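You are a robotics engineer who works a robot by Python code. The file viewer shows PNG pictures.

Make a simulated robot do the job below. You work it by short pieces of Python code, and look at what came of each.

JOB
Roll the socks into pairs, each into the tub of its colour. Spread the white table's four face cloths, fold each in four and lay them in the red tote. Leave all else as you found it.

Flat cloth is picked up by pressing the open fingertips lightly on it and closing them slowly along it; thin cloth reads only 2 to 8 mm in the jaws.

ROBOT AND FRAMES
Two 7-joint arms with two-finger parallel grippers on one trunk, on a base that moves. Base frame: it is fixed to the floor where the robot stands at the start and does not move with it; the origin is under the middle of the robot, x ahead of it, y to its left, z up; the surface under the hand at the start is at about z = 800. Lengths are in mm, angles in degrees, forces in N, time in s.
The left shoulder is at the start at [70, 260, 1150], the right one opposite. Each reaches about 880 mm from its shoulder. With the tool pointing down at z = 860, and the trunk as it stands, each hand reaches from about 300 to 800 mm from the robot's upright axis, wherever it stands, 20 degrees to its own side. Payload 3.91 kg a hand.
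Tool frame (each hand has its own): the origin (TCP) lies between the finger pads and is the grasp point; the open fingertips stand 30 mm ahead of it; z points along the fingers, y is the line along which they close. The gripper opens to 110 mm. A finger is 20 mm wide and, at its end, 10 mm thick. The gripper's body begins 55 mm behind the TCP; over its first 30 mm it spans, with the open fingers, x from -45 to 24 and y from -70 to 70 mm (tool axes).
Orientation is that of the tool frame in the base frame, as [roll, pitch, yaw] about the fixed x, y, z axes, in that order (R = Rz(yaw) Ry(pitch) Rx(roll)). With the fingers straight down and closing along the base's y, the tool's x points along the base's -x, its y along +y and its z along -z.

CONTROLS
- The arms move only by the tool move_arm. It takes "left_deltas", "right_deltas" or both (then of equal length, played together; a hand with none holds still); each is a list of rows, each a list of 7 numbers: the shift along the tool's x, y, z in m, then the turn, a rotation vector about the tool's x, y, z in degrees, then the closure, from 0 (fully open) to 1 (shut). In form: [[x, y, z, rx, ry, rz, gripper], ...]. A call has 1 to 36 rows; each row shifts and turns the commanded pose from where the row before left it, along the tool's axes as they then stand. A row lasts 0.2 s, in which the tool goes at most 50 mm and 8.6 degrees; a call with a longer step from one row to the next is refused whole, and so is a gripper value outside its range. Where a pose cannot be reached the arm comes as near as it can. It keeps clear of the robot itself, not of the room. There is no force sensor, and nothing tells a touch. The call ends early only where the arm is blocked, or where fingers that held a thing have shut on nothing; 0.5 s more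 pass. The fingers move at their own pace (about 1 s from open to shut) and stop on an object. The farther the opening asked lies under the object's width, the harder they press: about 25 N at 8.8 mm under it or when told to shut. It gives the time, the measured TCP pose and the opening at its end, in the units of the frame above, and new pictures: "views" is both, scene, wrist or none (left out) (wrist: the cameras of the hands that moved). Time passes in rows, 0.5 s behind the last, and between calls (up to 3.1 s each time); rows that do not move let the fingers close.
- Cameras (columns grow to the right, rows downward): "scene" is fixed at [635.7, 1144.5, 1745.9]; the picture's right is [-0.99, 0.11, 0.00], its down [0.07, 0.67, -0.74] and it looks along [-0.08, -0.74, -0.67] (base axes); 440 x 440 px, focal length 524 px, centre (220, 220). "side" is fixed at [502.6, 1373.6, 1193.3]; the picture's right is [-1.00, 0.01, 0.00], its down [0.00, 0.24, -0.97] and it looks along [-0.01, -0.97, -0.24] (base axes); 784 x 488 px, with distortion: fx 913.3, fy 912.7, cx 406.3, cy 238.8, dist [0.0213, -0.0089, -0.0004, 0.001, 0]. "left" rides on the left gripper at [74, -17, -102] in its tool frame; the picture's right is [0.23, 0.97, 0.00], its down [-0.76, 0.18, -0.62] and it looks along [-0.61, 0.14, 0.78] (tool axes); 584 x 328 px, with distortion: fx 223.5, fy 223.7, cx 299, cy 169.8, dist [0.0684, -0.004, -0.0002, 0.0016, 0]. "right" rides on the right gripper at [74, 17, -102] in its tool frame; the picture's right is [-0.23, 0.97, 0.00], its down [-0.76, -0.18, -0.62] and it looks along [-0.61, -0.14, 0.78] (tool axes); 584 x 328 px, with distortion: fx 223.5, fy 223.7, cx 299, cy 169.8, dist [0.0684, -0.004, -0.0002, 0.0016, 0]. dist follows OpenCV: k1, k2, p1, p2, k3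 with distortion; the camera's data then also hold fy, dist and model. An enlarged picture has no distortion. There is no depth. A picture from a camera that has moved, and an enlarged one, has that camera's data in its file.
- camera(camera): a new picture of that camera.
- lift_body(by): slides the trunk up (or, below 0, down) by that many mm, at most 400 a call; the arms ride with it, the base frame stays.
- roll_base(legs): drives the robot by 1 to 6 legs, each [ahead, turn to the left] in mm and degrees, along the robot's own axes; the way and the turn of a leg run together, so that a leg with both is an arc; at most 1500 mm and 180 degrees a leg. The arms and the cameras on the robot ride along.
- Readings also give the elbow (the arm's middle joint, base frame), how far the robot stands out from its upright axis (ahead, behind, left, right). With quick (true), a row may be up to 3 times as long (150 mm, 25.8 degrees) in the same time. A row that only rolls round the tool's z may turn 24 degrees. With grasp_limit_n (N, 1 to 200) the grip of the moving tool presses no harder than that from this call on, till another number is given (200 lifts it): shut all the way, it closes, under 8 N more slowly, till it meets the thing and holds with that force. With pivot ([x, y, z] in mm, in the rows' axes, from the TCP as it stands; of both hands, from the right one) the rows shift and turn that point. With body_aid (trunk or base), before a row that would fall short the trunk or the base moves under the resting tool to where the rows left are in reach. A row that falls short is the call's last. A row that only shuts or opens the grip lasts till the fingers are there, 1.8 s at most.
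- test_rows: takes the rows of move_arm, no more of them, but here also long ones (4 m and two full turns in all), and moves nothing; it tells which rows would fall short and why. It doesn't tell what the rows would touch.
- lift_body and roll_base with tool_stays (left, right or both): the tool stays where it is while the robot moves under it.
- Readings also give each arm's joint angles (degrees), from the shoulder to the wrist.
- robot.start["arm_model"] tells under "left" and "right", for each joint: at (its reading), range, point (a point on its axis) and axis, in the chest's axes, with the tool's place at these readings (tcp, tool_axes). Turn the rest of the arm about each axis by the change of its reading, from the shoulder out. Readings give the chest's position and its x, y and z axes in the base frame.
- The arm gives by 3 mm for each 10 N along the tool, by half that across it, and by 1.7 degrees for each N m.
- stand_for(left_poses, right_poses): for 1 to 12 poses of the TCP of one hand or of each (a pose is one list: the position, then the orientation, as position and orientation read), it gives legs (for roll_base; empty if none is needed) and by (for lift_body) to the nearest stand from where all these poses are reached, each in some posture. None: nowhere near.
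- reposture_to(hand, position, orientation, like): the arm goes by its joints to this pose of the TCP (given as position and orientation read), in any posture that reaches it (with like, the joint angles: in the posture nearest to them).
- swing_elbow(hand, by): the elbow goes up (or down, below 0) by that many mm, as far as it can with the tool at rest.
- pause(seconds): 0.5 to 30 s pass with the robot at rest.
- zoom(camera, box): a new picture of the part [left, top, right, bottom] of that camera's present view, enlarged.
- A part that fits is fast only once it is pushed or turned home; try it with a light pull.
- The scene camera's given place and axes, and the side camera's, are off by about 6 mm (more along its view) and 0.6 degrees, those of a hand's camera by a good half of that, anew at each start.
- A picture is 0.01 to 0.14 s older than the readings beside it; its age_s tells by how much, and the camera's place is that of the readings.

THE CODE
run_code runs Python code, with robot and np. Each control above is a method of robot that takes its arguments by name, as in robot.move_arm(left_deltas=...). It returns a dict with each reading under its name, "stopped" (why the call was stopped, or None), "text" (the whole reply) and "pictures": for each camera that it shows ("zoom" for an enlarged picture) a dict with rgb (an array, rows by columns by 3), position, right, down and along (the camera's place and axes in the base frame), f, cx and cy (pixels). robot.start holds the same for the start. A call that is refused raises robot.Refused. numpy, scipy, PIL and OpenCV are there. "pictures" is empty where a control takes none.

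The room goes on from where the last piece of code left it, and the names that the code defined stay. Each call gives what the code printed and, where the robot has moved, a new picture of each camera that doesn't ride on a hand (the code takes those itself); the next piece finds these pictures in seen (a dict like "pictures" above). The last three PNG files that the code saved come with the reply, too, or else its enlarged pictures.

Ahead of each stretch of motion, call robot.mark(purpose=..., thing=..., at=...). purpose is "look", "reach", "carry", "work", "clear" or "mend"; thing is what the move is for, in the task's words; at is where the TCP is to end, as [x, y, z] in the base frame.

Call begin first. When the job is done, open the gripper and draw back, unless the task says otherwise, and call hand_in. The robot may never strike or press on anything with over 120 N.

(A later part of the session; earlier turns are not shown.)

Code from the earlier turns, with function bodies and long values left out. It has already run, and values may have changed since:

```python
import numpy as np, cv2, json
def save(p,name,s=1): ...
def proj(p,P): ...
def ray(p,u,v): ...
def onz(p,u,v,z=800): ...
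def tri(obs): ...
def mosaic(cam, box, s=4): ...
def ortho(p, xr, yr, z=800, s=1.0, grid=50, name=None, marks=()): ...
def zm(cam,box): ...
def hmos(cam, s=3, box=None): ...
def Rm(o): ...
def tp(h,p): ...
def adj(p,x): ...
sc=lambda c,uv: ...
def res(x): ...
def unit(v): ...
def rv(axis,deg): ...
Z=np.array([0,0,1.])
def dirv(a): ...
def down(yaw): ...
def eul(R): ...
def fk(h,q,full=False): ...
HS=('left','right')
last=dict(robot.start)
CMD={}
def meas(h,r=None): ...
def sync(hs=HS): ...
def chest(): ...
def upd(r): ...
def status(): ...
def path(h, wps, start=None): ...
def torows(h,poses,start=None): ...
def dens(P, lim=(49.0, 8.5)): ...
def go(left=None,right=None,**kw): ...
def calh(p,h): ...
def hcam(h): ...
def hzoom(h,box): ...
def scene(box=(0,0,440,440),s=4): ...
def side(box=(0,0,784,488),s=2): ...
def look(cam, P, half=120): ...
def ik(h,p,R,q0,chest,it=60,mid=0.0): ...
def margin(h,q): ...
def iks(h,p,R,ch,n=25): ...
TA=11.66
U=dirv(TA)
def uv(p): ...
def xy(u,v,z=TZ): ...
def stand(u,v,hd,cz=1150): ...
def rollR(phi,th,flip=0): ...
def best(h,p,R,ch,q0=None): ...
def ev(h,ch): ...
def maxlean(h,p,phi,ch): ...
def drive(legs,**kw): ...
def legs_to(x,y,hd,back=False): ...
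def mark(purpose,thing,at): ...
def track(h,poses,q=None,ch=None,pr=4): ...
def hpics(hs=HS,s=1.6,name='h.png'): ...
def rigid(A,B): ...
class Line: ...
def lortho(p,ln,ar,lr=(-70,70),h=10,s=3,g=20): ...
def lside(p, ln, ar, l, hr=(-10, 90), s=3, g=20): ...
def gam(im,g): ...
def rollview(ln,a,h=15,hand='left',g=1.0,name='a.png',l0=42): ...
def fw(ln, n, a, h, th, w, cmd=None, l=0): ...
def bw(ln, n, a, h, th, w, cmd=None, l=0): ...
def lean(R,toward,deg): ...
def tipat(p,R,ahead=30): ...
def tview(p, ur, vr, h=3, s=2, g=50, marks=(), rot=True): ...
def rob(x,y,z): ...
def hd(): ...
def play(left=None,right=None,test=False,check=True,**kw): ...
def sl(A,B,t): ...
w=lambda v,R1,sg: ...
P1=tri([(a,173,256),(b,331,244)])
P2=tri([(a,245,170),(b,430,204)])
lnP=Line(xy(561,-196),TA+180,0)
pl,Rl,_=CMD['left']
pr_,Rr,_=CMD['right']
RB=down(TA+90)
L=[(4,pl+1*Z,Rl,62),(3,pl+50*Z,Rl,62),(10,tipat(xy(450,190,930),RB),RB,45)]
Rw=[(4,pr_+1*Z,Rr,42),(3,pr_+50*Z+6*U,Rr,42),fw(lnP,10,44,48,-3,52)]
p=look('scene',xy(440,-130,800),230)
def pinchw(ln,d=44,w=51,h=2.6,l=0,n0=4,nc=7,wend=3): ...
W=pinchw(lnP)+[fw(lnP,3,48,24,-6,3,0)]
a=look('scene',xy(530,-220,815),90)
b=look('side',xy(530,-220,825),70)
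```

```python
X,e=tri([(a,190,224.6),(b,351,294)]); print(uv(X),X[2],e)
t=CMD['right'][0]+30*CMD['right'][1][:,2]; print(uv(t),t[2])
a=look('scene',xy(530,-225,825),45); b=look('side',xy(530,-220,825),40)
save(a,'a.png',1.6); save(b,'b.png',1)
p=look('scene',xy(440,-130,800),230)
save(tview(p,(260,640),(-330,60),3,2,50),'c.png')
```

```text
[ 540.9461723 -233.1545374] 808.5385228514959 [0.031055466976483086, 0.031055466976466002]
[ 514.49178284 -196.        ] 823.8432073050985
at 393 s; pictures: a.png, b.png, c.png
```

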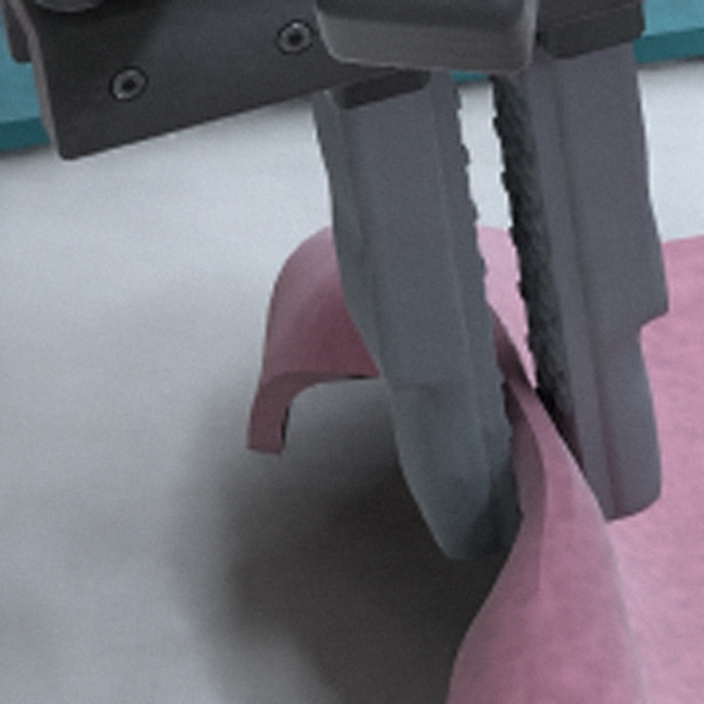

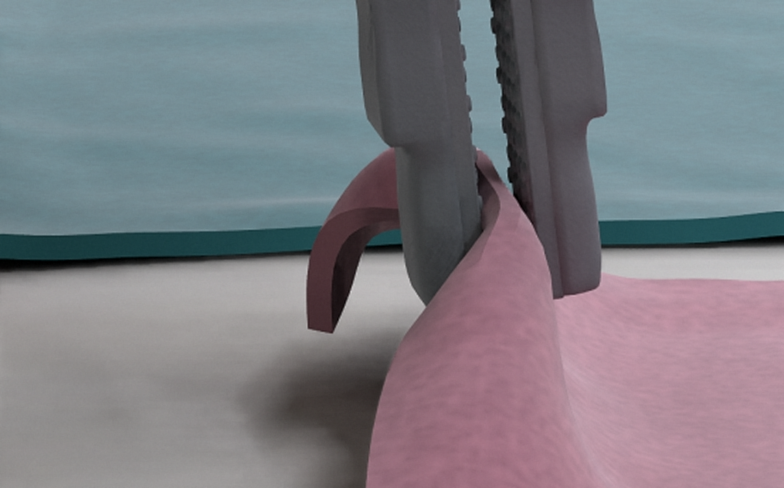

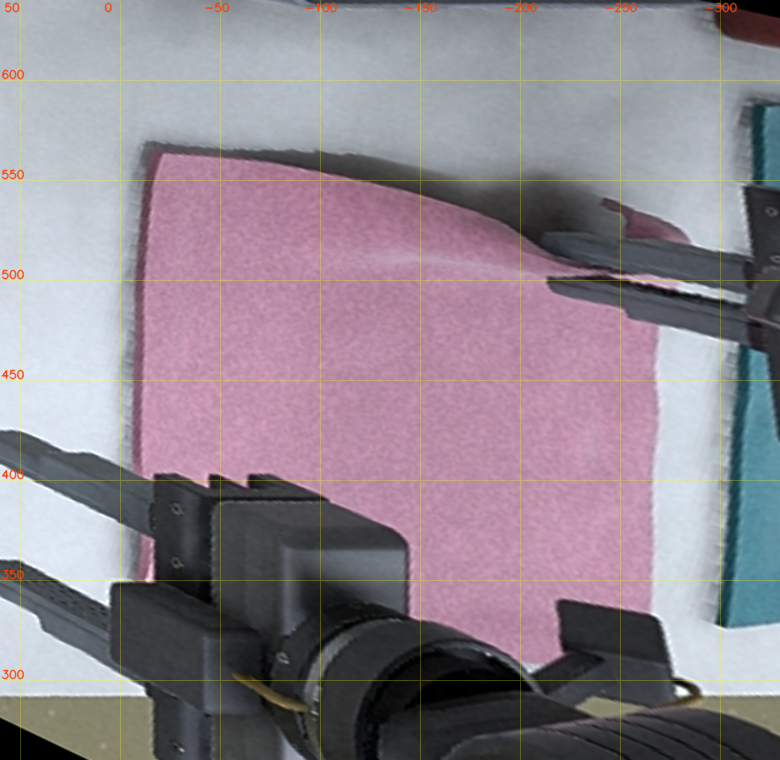

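```python
W=[fw(lnP,5,44,4,25,3,0),fw(lnP,3,44,4,25,16),fw(lnP,1,44,4,25,16)]
mark('work','pink face cloth: free its tucked corner',W[-1][1])
go(None,W); status()
a=look('scene',xy(530,-225,820),60); b=look('side',xy(530,-220,820),50)
save(a,'a.png',1.6); save(b,'b.png',1); hpics(['right'],1.5,'c.png')
```

```text
left [401.6 276.  959.3] err [-0.7 -1.  -0.7] rot err 0.5 w 45.1 q [120, 19, -125, 106, -58, 21, -99]
right [539.8 -89.  837.3] err [-0.8 -0.4  2.7] rot err 0.2 w 15.7 q [102, 27, -125, 111, -56, -25, -97]
t 394.4 base [-52.5, -19.1, 14.6] chest z 1151.5 stopped None
at 394 s; pictures: scene, side, a.png, b.png, c.png
```

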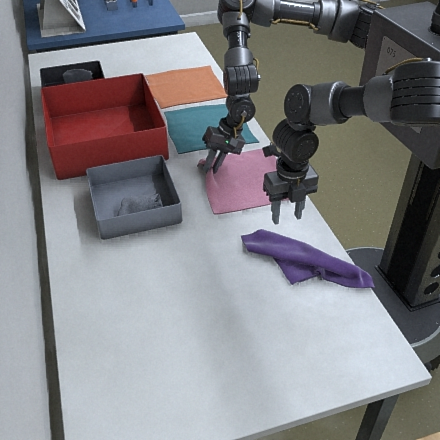

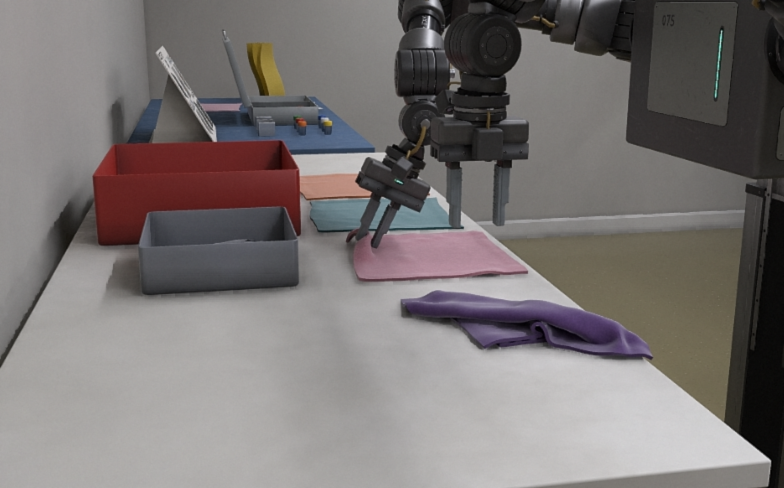

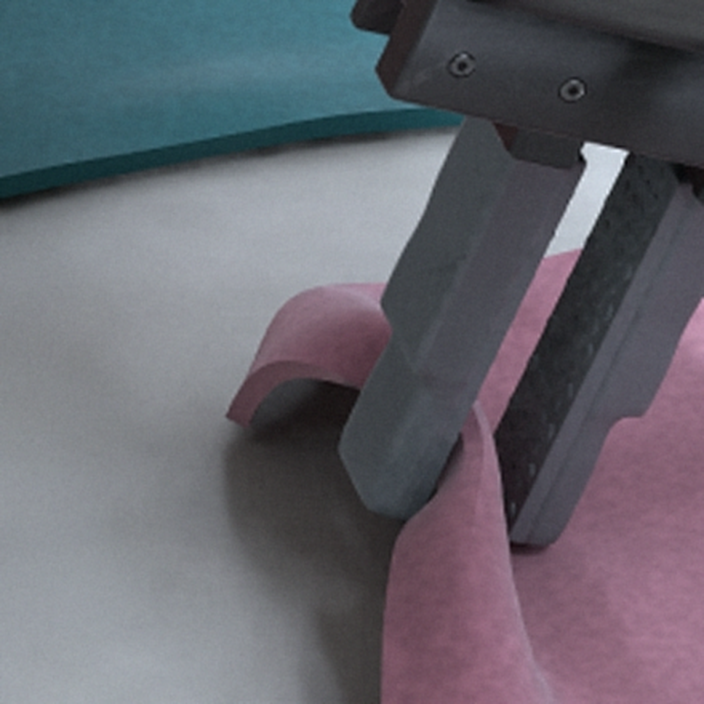

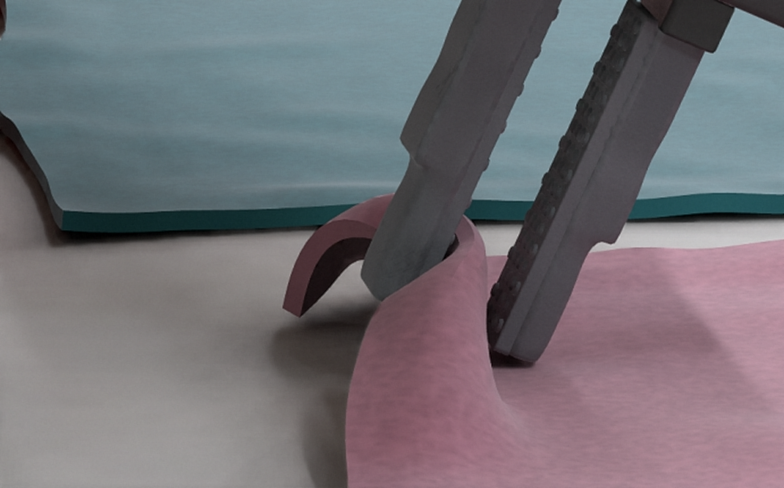

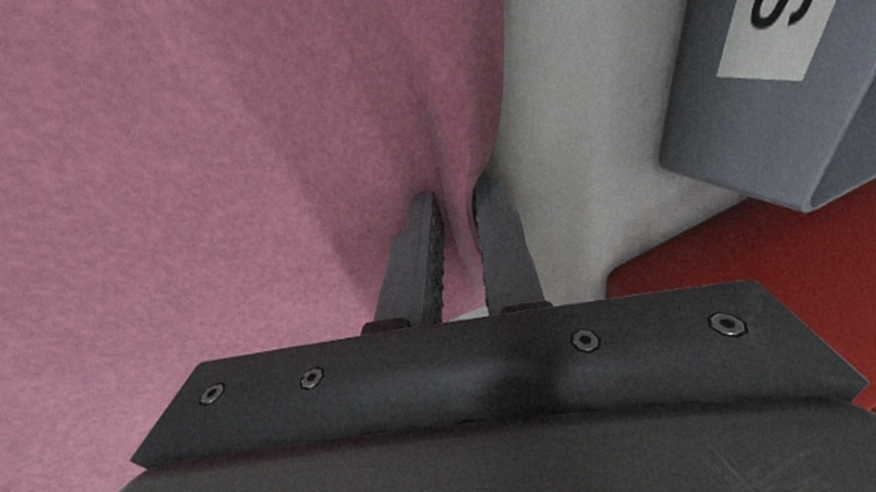

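```python
W=[fw(lnP,7,62,3.5,4,56,l=-13)]
mark('work','pink face cloth: lay its corner flat',W[-1][1])
go(None,W); status()
a=look('scene',xy(530,-225,810),80); b=look('side',xy(520,-220,810),60)
save(a,'a.png',1.6); save(b,'b.png',1); hpics(['right'],1.5,'c.png')
```

```text
left [402.5 276.1 959.1] err [ 0.2 -0.9 -0.9] rot err 0.5 w 45.1 q [120, 19, -125, 106, -58, 21, -99]
right [552.2 -73.4 835.5] err [ 1.2 -0.2  0.1] rot err 0.1 w 55.6 q [101, 22, -123, 91, -60, 6, -108]
t 396.2 base [-52.5, -19.1, 14.6] chest z 1151.4 stopped None
at 396 s; pictures: scene, side, a.png, b.png, c.png
```

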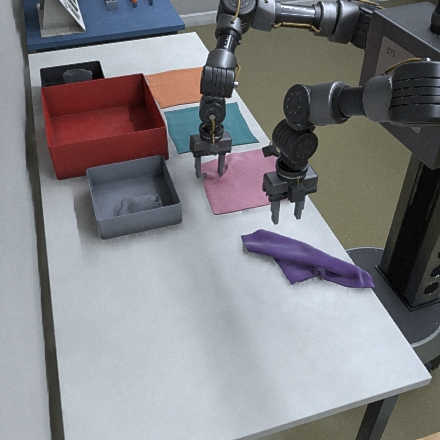

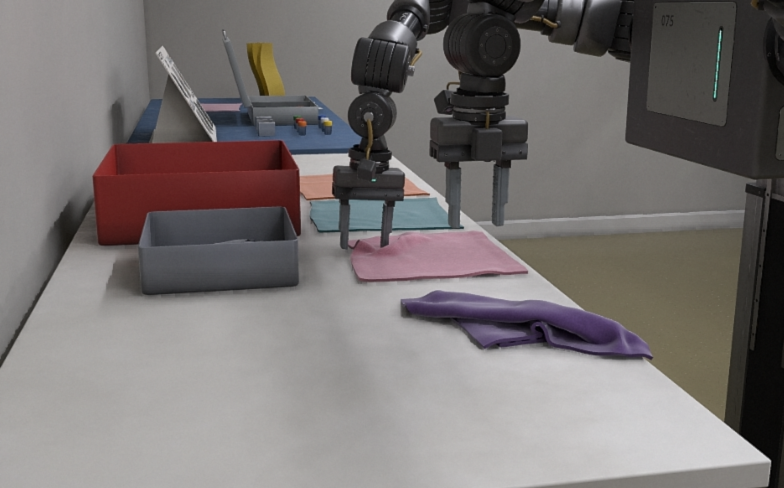

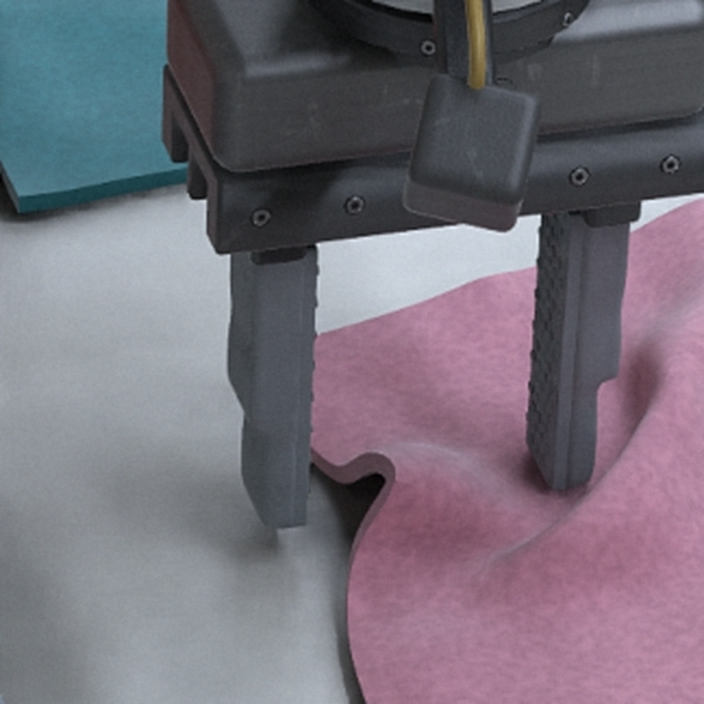

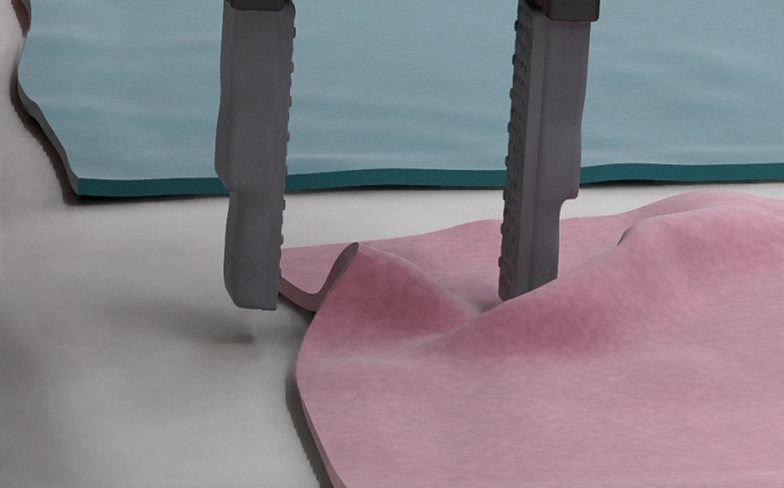

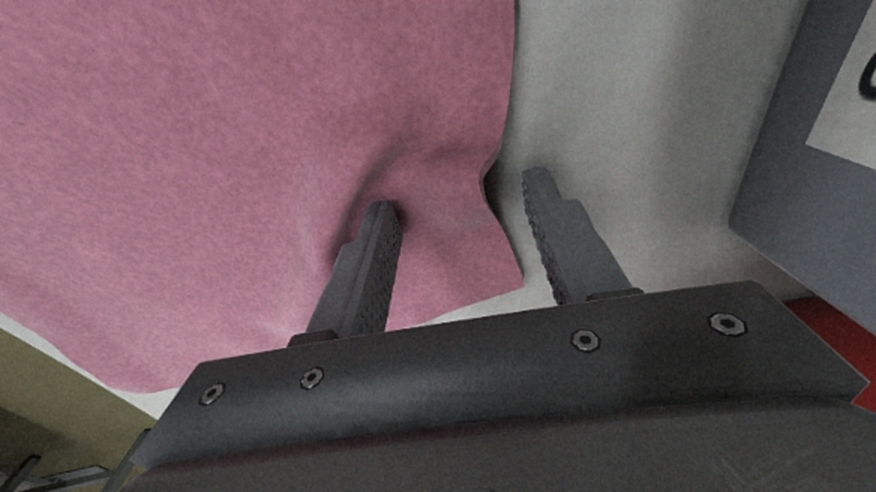

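```python
W=[fw(lnP,4,41,3.5,4,56,l=3)]
mark('work','pink face cloth: smooth it',W[-1][1])
W+=[fw(lnP,3,41,45,2,56,l=0),fw(lnP,4,50,95,0,52,l=-70)]
go(None,W); status()
a=look('scene',xy(440,-130,800),230); b=look('side',xy(450,-150,810),110)
save(tview(a,(260,640),(-330,60),3,2,50),'a.png'); save(b,'b.png',1); hpics(['right'],1.5,'c.png')
```

```text
left [402.5 276.  959. ] err [ 0.2 -1.  -1. ] rot err 0.5 w 45.1 q [120, 19, -125, 106, -58, 21, -99]
right [551.9 -14.8 925. ] err [0.5 0.1 0. ] rot err 0.1 w 52.8 q [109, 13, -120, 83, -67, 22, -107]
t 398.8 base [-52.5, -19.1, 14.6] chest z 1153.1 stopped None
at 399 s; pictures: scene, side, a.png, b.png, c.png
```

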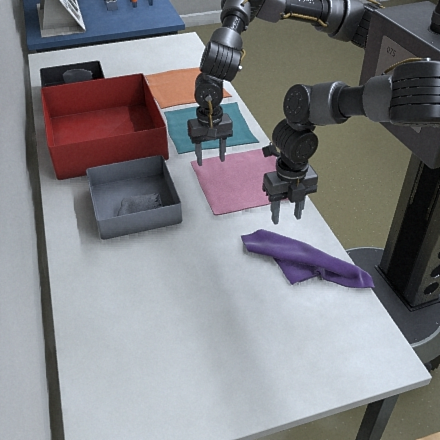

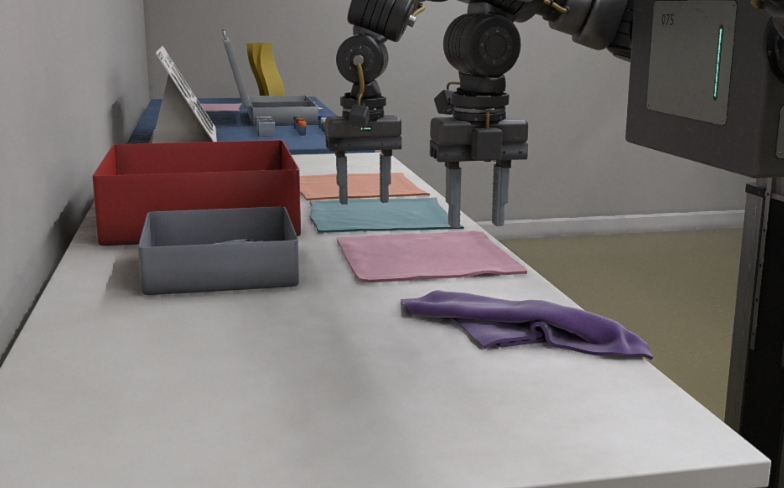

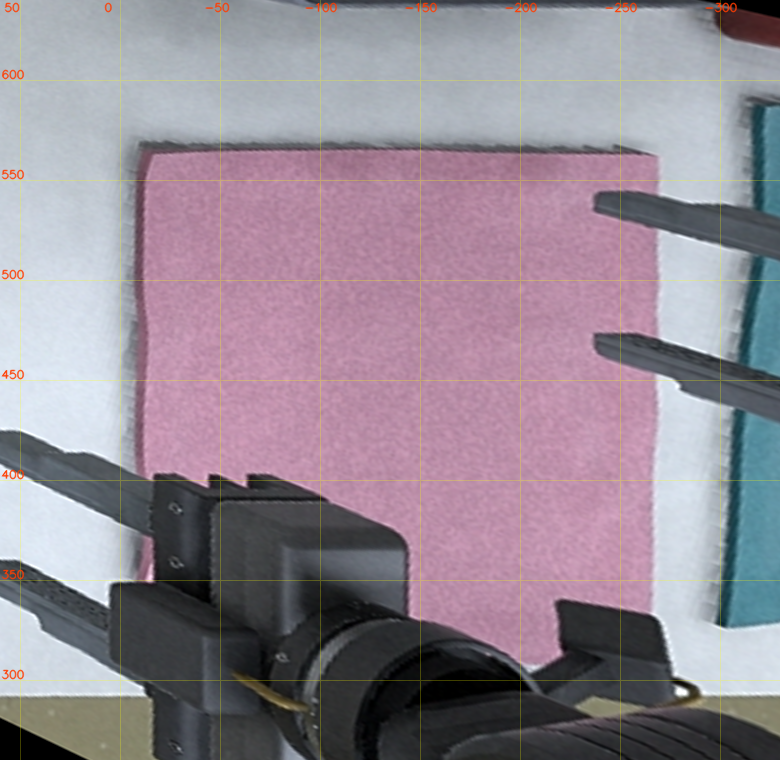

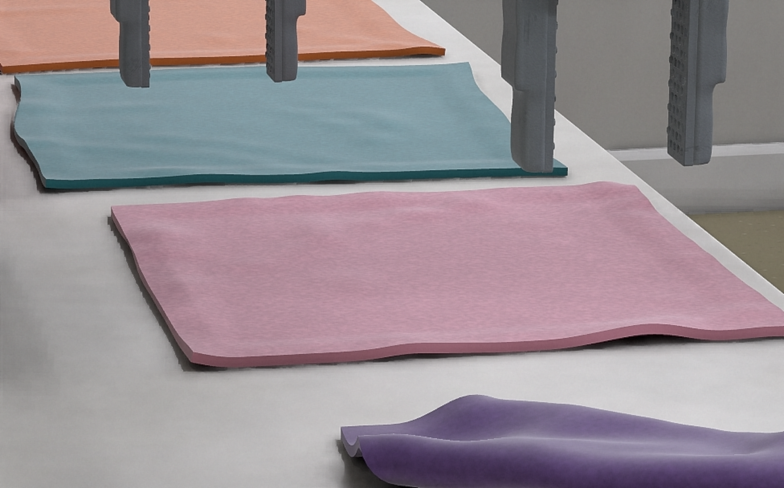

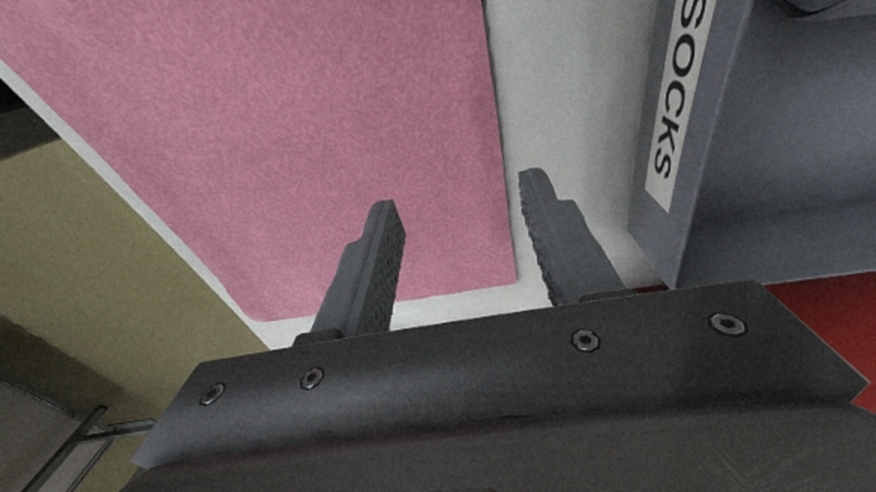

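```python
lnB=Line(xy(468,263),TA+185,180)
W=[fw(lnB,5,27,55,-3,36)]
mark('reach','purple face cloth',W[-1][1])
go(W,None)
w0={h:CMD[h][2] for h in HS}
r=drive([[45,19]],tool_stays='left')
for h in HS: CMD[h][2]=w0[h]
status(); print(uv(CMD['right'][0]),uv(last['robot x, y, heading']))
P=hpics(HS,1.5,'c.png')
```

```text
left [397.9 350.1 882.2] err [0. 0. 0.] rot err 0.0 w 35.3 q [106, 3, -120, 87, -63, 20, -114]
right [558.2 202.1 924.3] err [0. 0. 0.] rot err 0.0 w 52.8 q [109, 13, -120, 83, -67, 22, -108]
t 404.0 base [-14.9, -0.4, 33.7] chest z 1153.0 stopped None
[587.52620681  85.11525314] [-14.6733672    2.61959827]
at 404 s; pictures: scene, side, c.png
```

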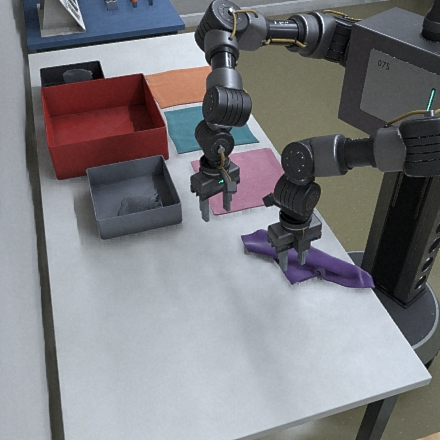

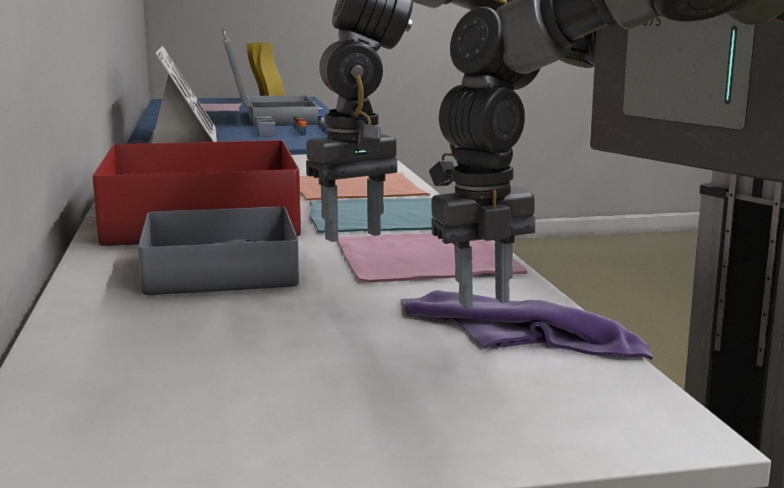

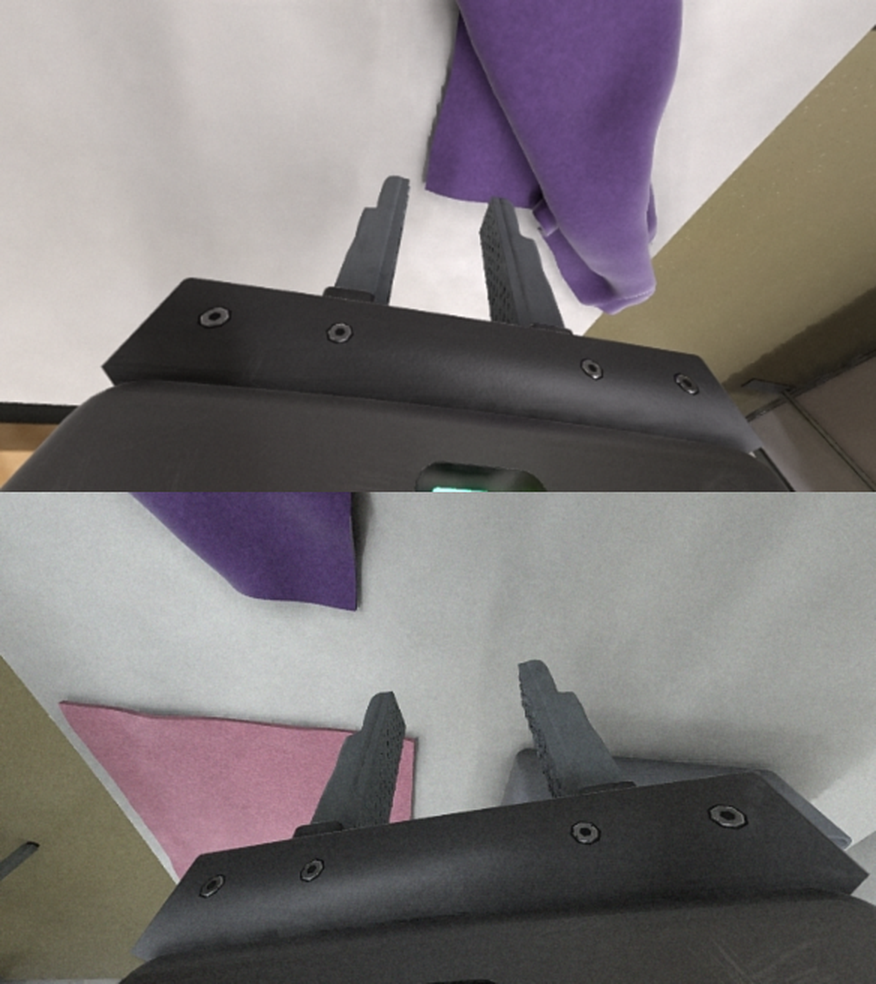

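```python
a=look('scene',xy(500,110,810),70); b=look('side',xy(500,110,815),45)
save(np.hstack([gam(a['rgb'],.7),gam(b['rgb'],.7)[:440]]),'a.png',1)
X,e=tri([(P['right'],356/1.5,(610-492)/1.5),(P['left'],0,0)][:1]+[(a,*proj(a,xy(525,87,806)))]); print(uv(X),X[2],e)
save(np.hstack([gam(tview(P['left'],(380,520),(190,330),4,4,20),.7),gam(tview(P['right'],(430,570),(40,180),10,4,20),.7)]),'b.png')
c=look('side',xy(450,270,810),35); save(gam(c['rgb'],.7),'c.png')
```

```text
[525.22178712  88.55397454] 807.6551079705532 [0.42464311951780165, 0.4246431195176919]
at 404 s; pictures: a.png, b.png, c.png
```

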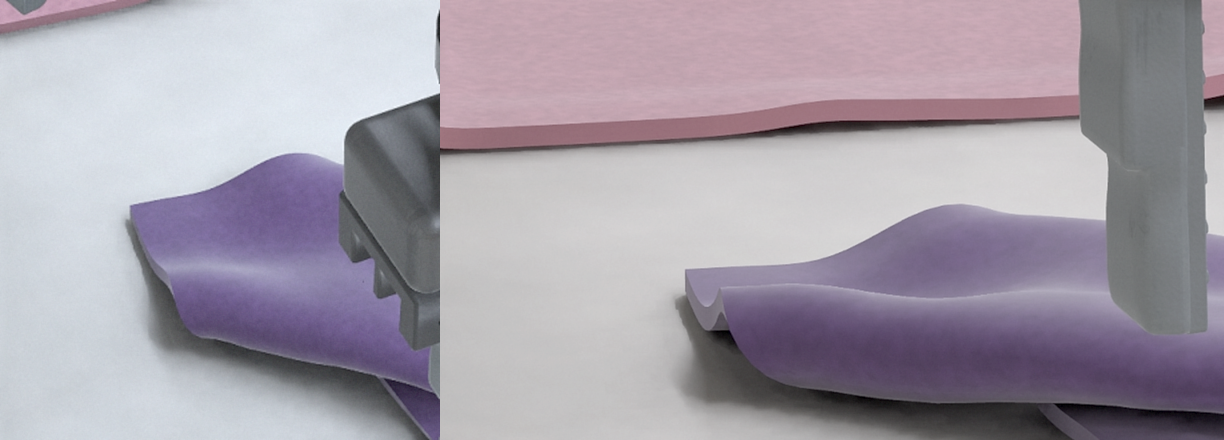

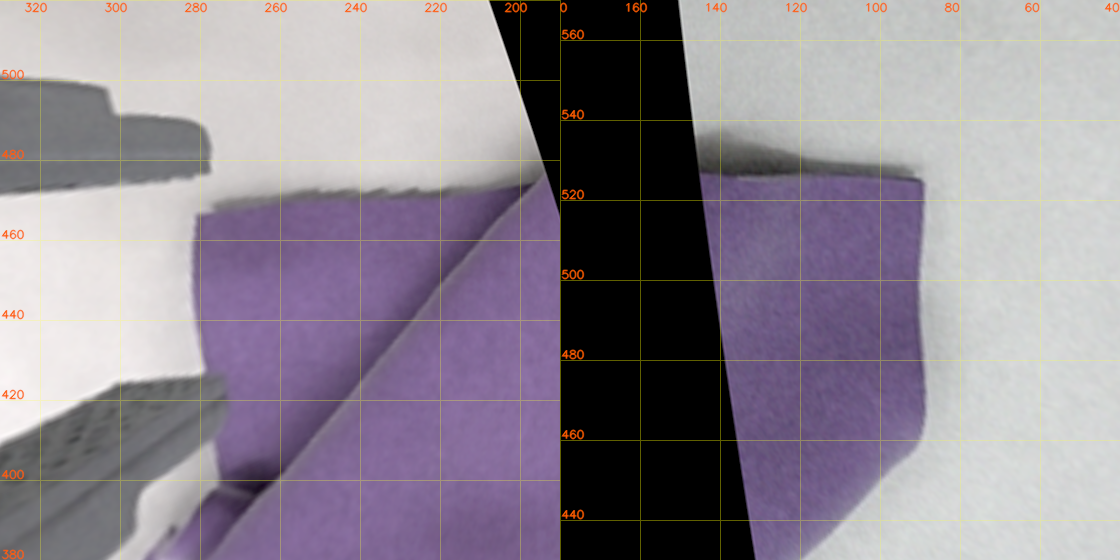

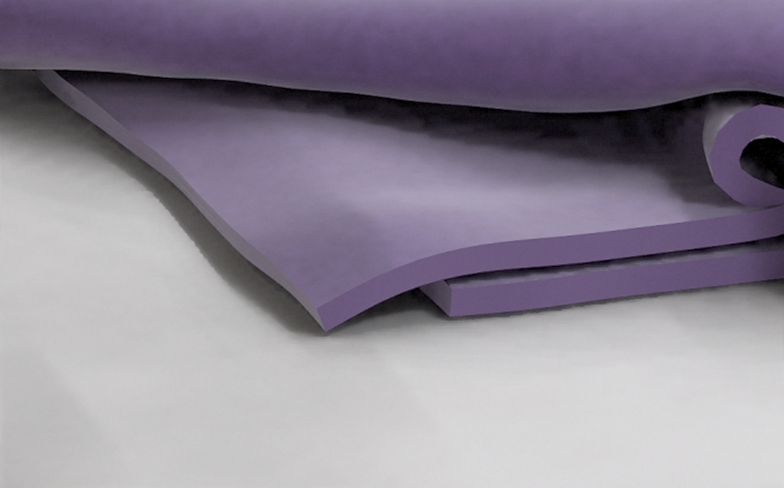

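```python
lnB=Line(xy(469,265),TA+185,180); lnC=Line(xy(526,98),TA+168,0)
L=[fw(lnB,4,29,40,-7.5,36),fw(lnB,4,29,6.3,-7.5,36),fw(lnB,1,29,6.3,-7.5,36),fw(lnB,7,29,6.3,-7.5,3,0),fw(lnB,2,29,6.3,-7.5,3,0),fw(lnB,4,30,45,-4,3,0)]
Rw=[fw(lnC,4,35,45,-3,43),fw(lnC,4,35,2.6,-3,43),fw(lnC,1,35,2.6,-3,43),fw(lnC,7,35,2.6,-6,3,0),fw(lnC,2,35,2.6,-6,3,0),fw(lnC,4,35,45,-4,3,0)]
mark('reach','purple face cloth',L[3][1])
go(L,Rw); status()
b=look('side',xy(440,200,830),100); save(gam(b['rgb'],.7),'b.png'); P=hpics(HS,1.5,'c.png')
```

```text
left [380.6 346.4 875.3] err [ 0.1 -0.3  0.5] rot err 0.2 w 8.8 q [105, 4, -119, 90, -63, 19, -112]
right [463.8 202.  874.4] err [-0.1 -0.5 -0.4] rot err 0.1 w 4.2 q [100, 13, -110, 96, -70, 12, -63]
t 408.9 base [-14.9, -0.4, 33.7] chest z 1153.0 stopped None
at 409 s; pictures: scene, side, b.png, c.png
```

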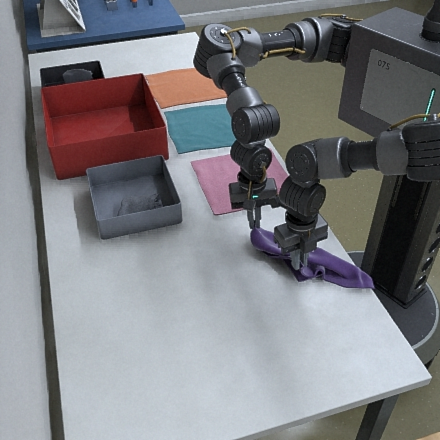

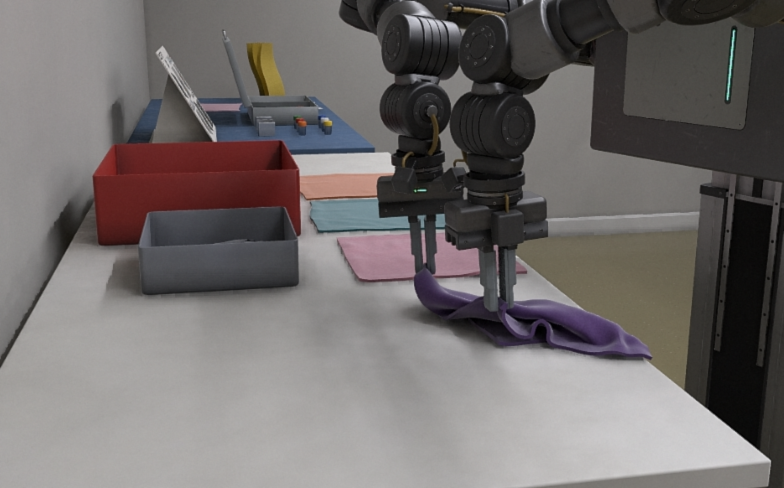

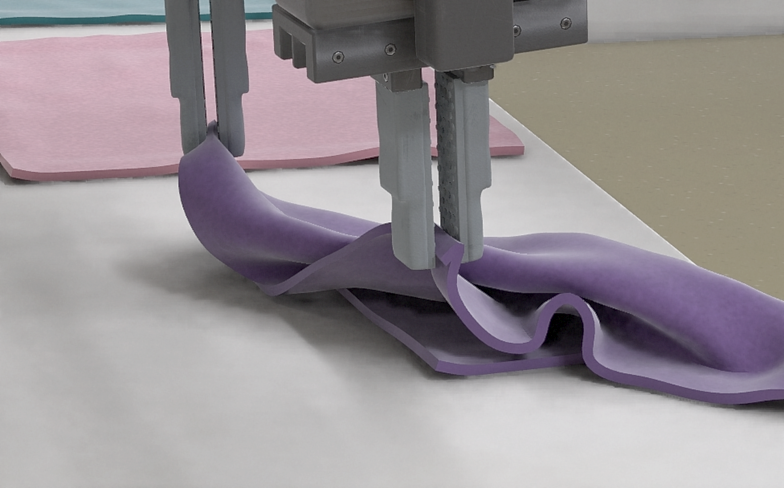

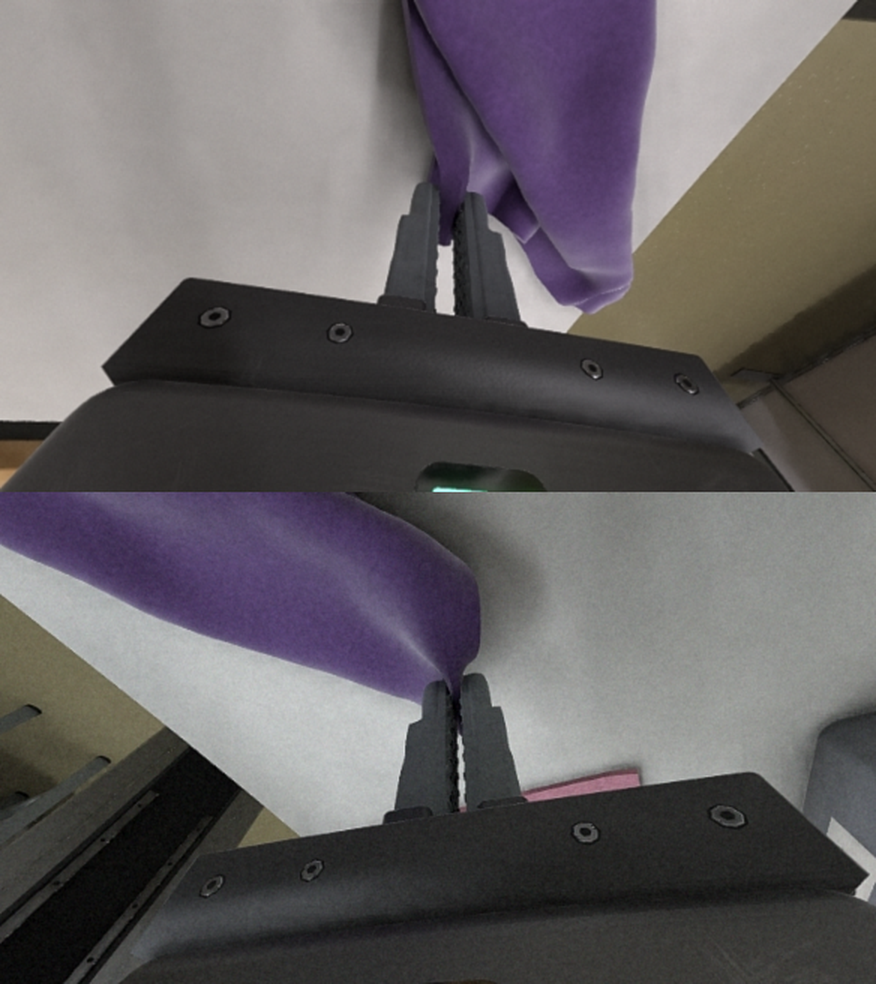

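```python
cP=xy(470,202); phP=TA+15
lnL=Line(cP+109*dirv(phP+90),phP+180,180); lnR=Line(cP-109*dirv(phP+90),phP+180,0)
L=[lnL.wp(7,-15,190,0,0,l=8),lnL.wp(9,-160,300,18,0)]
Rw=[lnR.wp(7,-15,190,0,0,l=-8),lnR.wp(9,-160,300,18,0)]
for h,w in(('left',L),('right',Rw)): print(track(h,path(h,w),pr=0))
play(path('left',L),path('right',Rw),test=True)
```

```text
(np.float64(15.633513494010629), array([ 125.69068053,   -1.37108148, -127.24449092,   57.05756933,
        -64.47383848,   36.06335895, -125.64645958]))
(np.float64(15.165702541216035), array([ 128.42688239,    3.28218572, -124.7221943 ,   68.07820738,
        -68.28901275,   30.24134101, -109.25068644]))
16 rows: every row is in reach
at 409 s; pictures: scene, side
```

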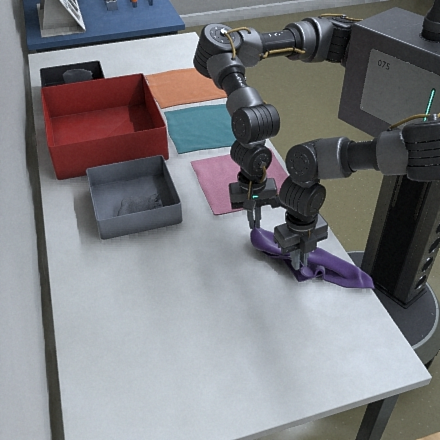

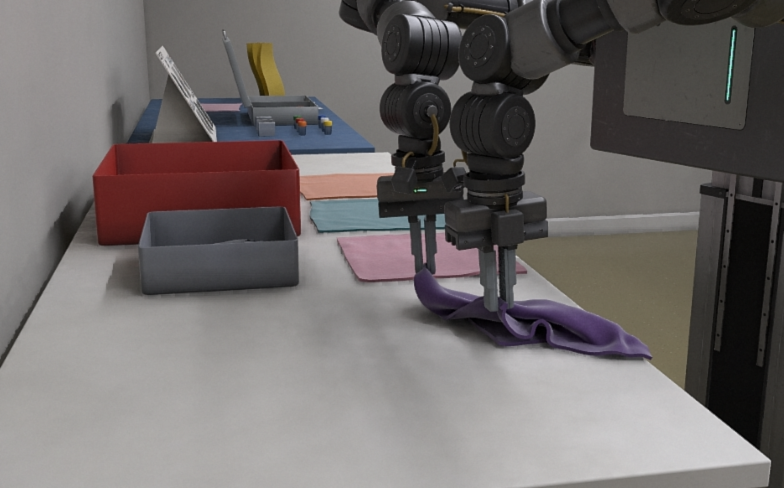

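```python
mark('work','purple face cloth: spread it',L[-1][1])
go(L,Rw); status()
a=look('scene',xy(620,240,950),230); b=look('side',xy(620,240,950),190); save(gam(a['rgb'],.7),'a.png',1.6); save(gam(b['rgb'],.7),'b.png'); P=hpics(HS,1.5,'c.png')
```

```text
left [ 504.8  458.1 1128.6] err [-0.5  0.2  0.1] rot err 0.1 w 9.4 q [125, -1, -124, 56, -68, 34, -128]
right [ 603.4  263.1 1128.5] err [ 0.3  0.1 -0. ] rot err 0.2 w 4.2 q [129, 3, -126, 69, -67, 30, -108]
t 413.2 base [-14.9, -0.4, 33.7] chest z 1153.4 stopped None
at 414 s; pictures: scene, side, a.png, b.png, c.png
```

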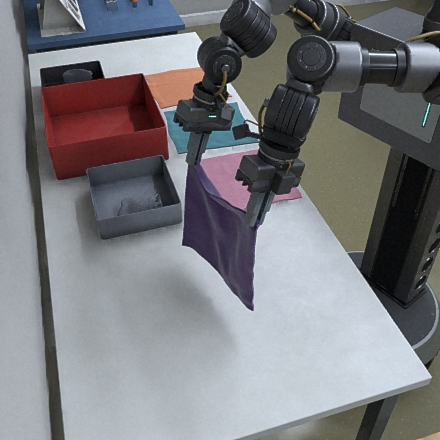

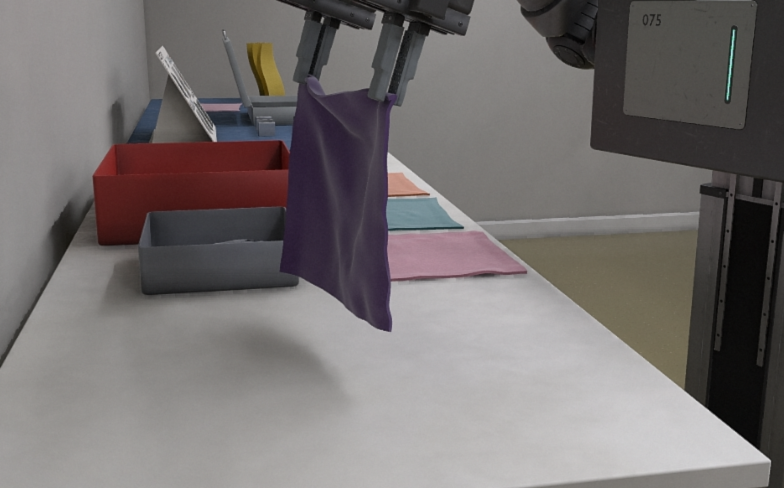

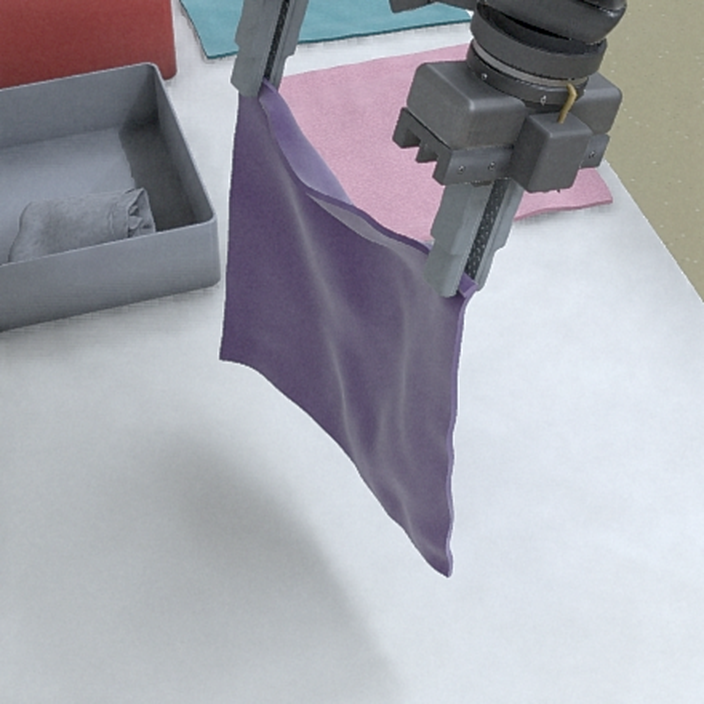

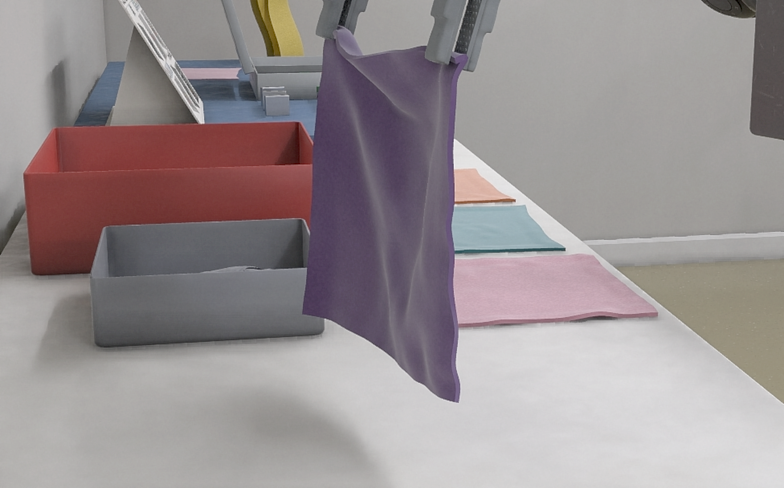

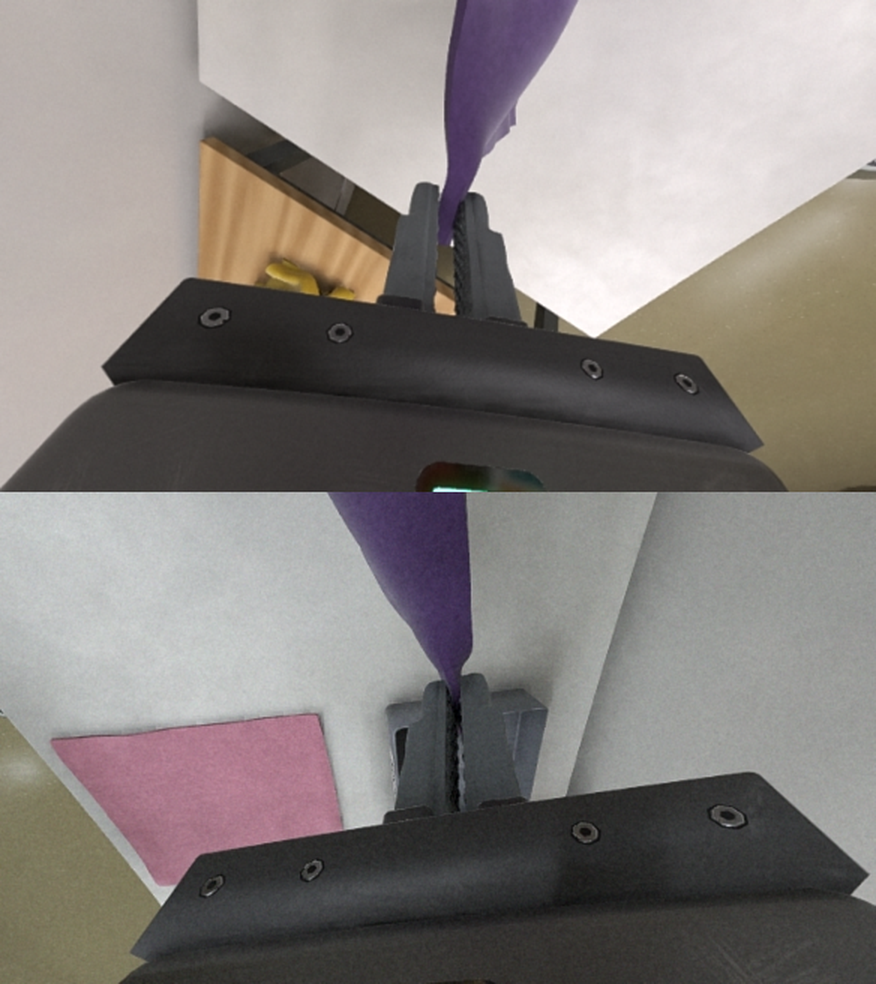

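```python
lnM=Line(cP,phP+180,0)
for pa,pb in (((220,359),(303,316)),((449,576),(458,402)),((474,290),(466,57)),((262,82),(338,28))):
    X,e=tri([(a,pa[0]/1.6,pa[1]/1.6),(b,*pb)]); print(lnM.loc(X).round(1),np.round(e,1))
```

```text
[-190.6   64.6  121.5] [2.4 2.4]
[-163.8   64.  -127.9] [1.8 1.8]
[-154.9  306.2 -123.9] [1.4 1.4]
[-158.3  310.2  100.9] [0.6 0.6]
at 414 s; pictures: none, as the robot has not moved
```

```python
def layw(ln,s):
    return [ln.wp(3,-158,243,18,0,l=-2*s),ln.wp(3,-105,222,18,0,l=-3*s),ln.wp(3,-45,180,18,0,l=-4*s),ln.wp(3,15,120,16,0,l=-4*s),ln.wp(3,68,60,12,0,l=-4*s),ln.wp(4,118,9,6,0,l=-4*s)]
L=layw(lnL,1); Rw=layw(lnR,-1)
mark('work','purple face cloth: spread it',L[-1][1])
go(L,Rw); status()
a=look('scene',xy(470,200,800),240); b=look('side',xy(470,200,810),130)
save(gam(tview(a,(270,680),(0,420),3,2,50),.8),'a.png'); save(gam(b['rgb'],.7),'b.png'); P=hpics(HS,1.5,'c.png')
```

```text
left [260.5 339.7 838.4] err [-0.   0.2 -0.4] rot err 0.2 w 9.1 q [103, 15, -121, 125, -61, -11, -82]
right [362.3 137.4 838.9] err [ 0.4 -0.1  0.1] rot err 0.4 w 4.2 q [104, 5, -121, 127, -62, -10, -56]
t 419.2 base [-14.9, -0.4, 33.7] chest z 1153.1 stopped None
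at 419 s; pictures: scene, side, a.png, b.png, c.png
```

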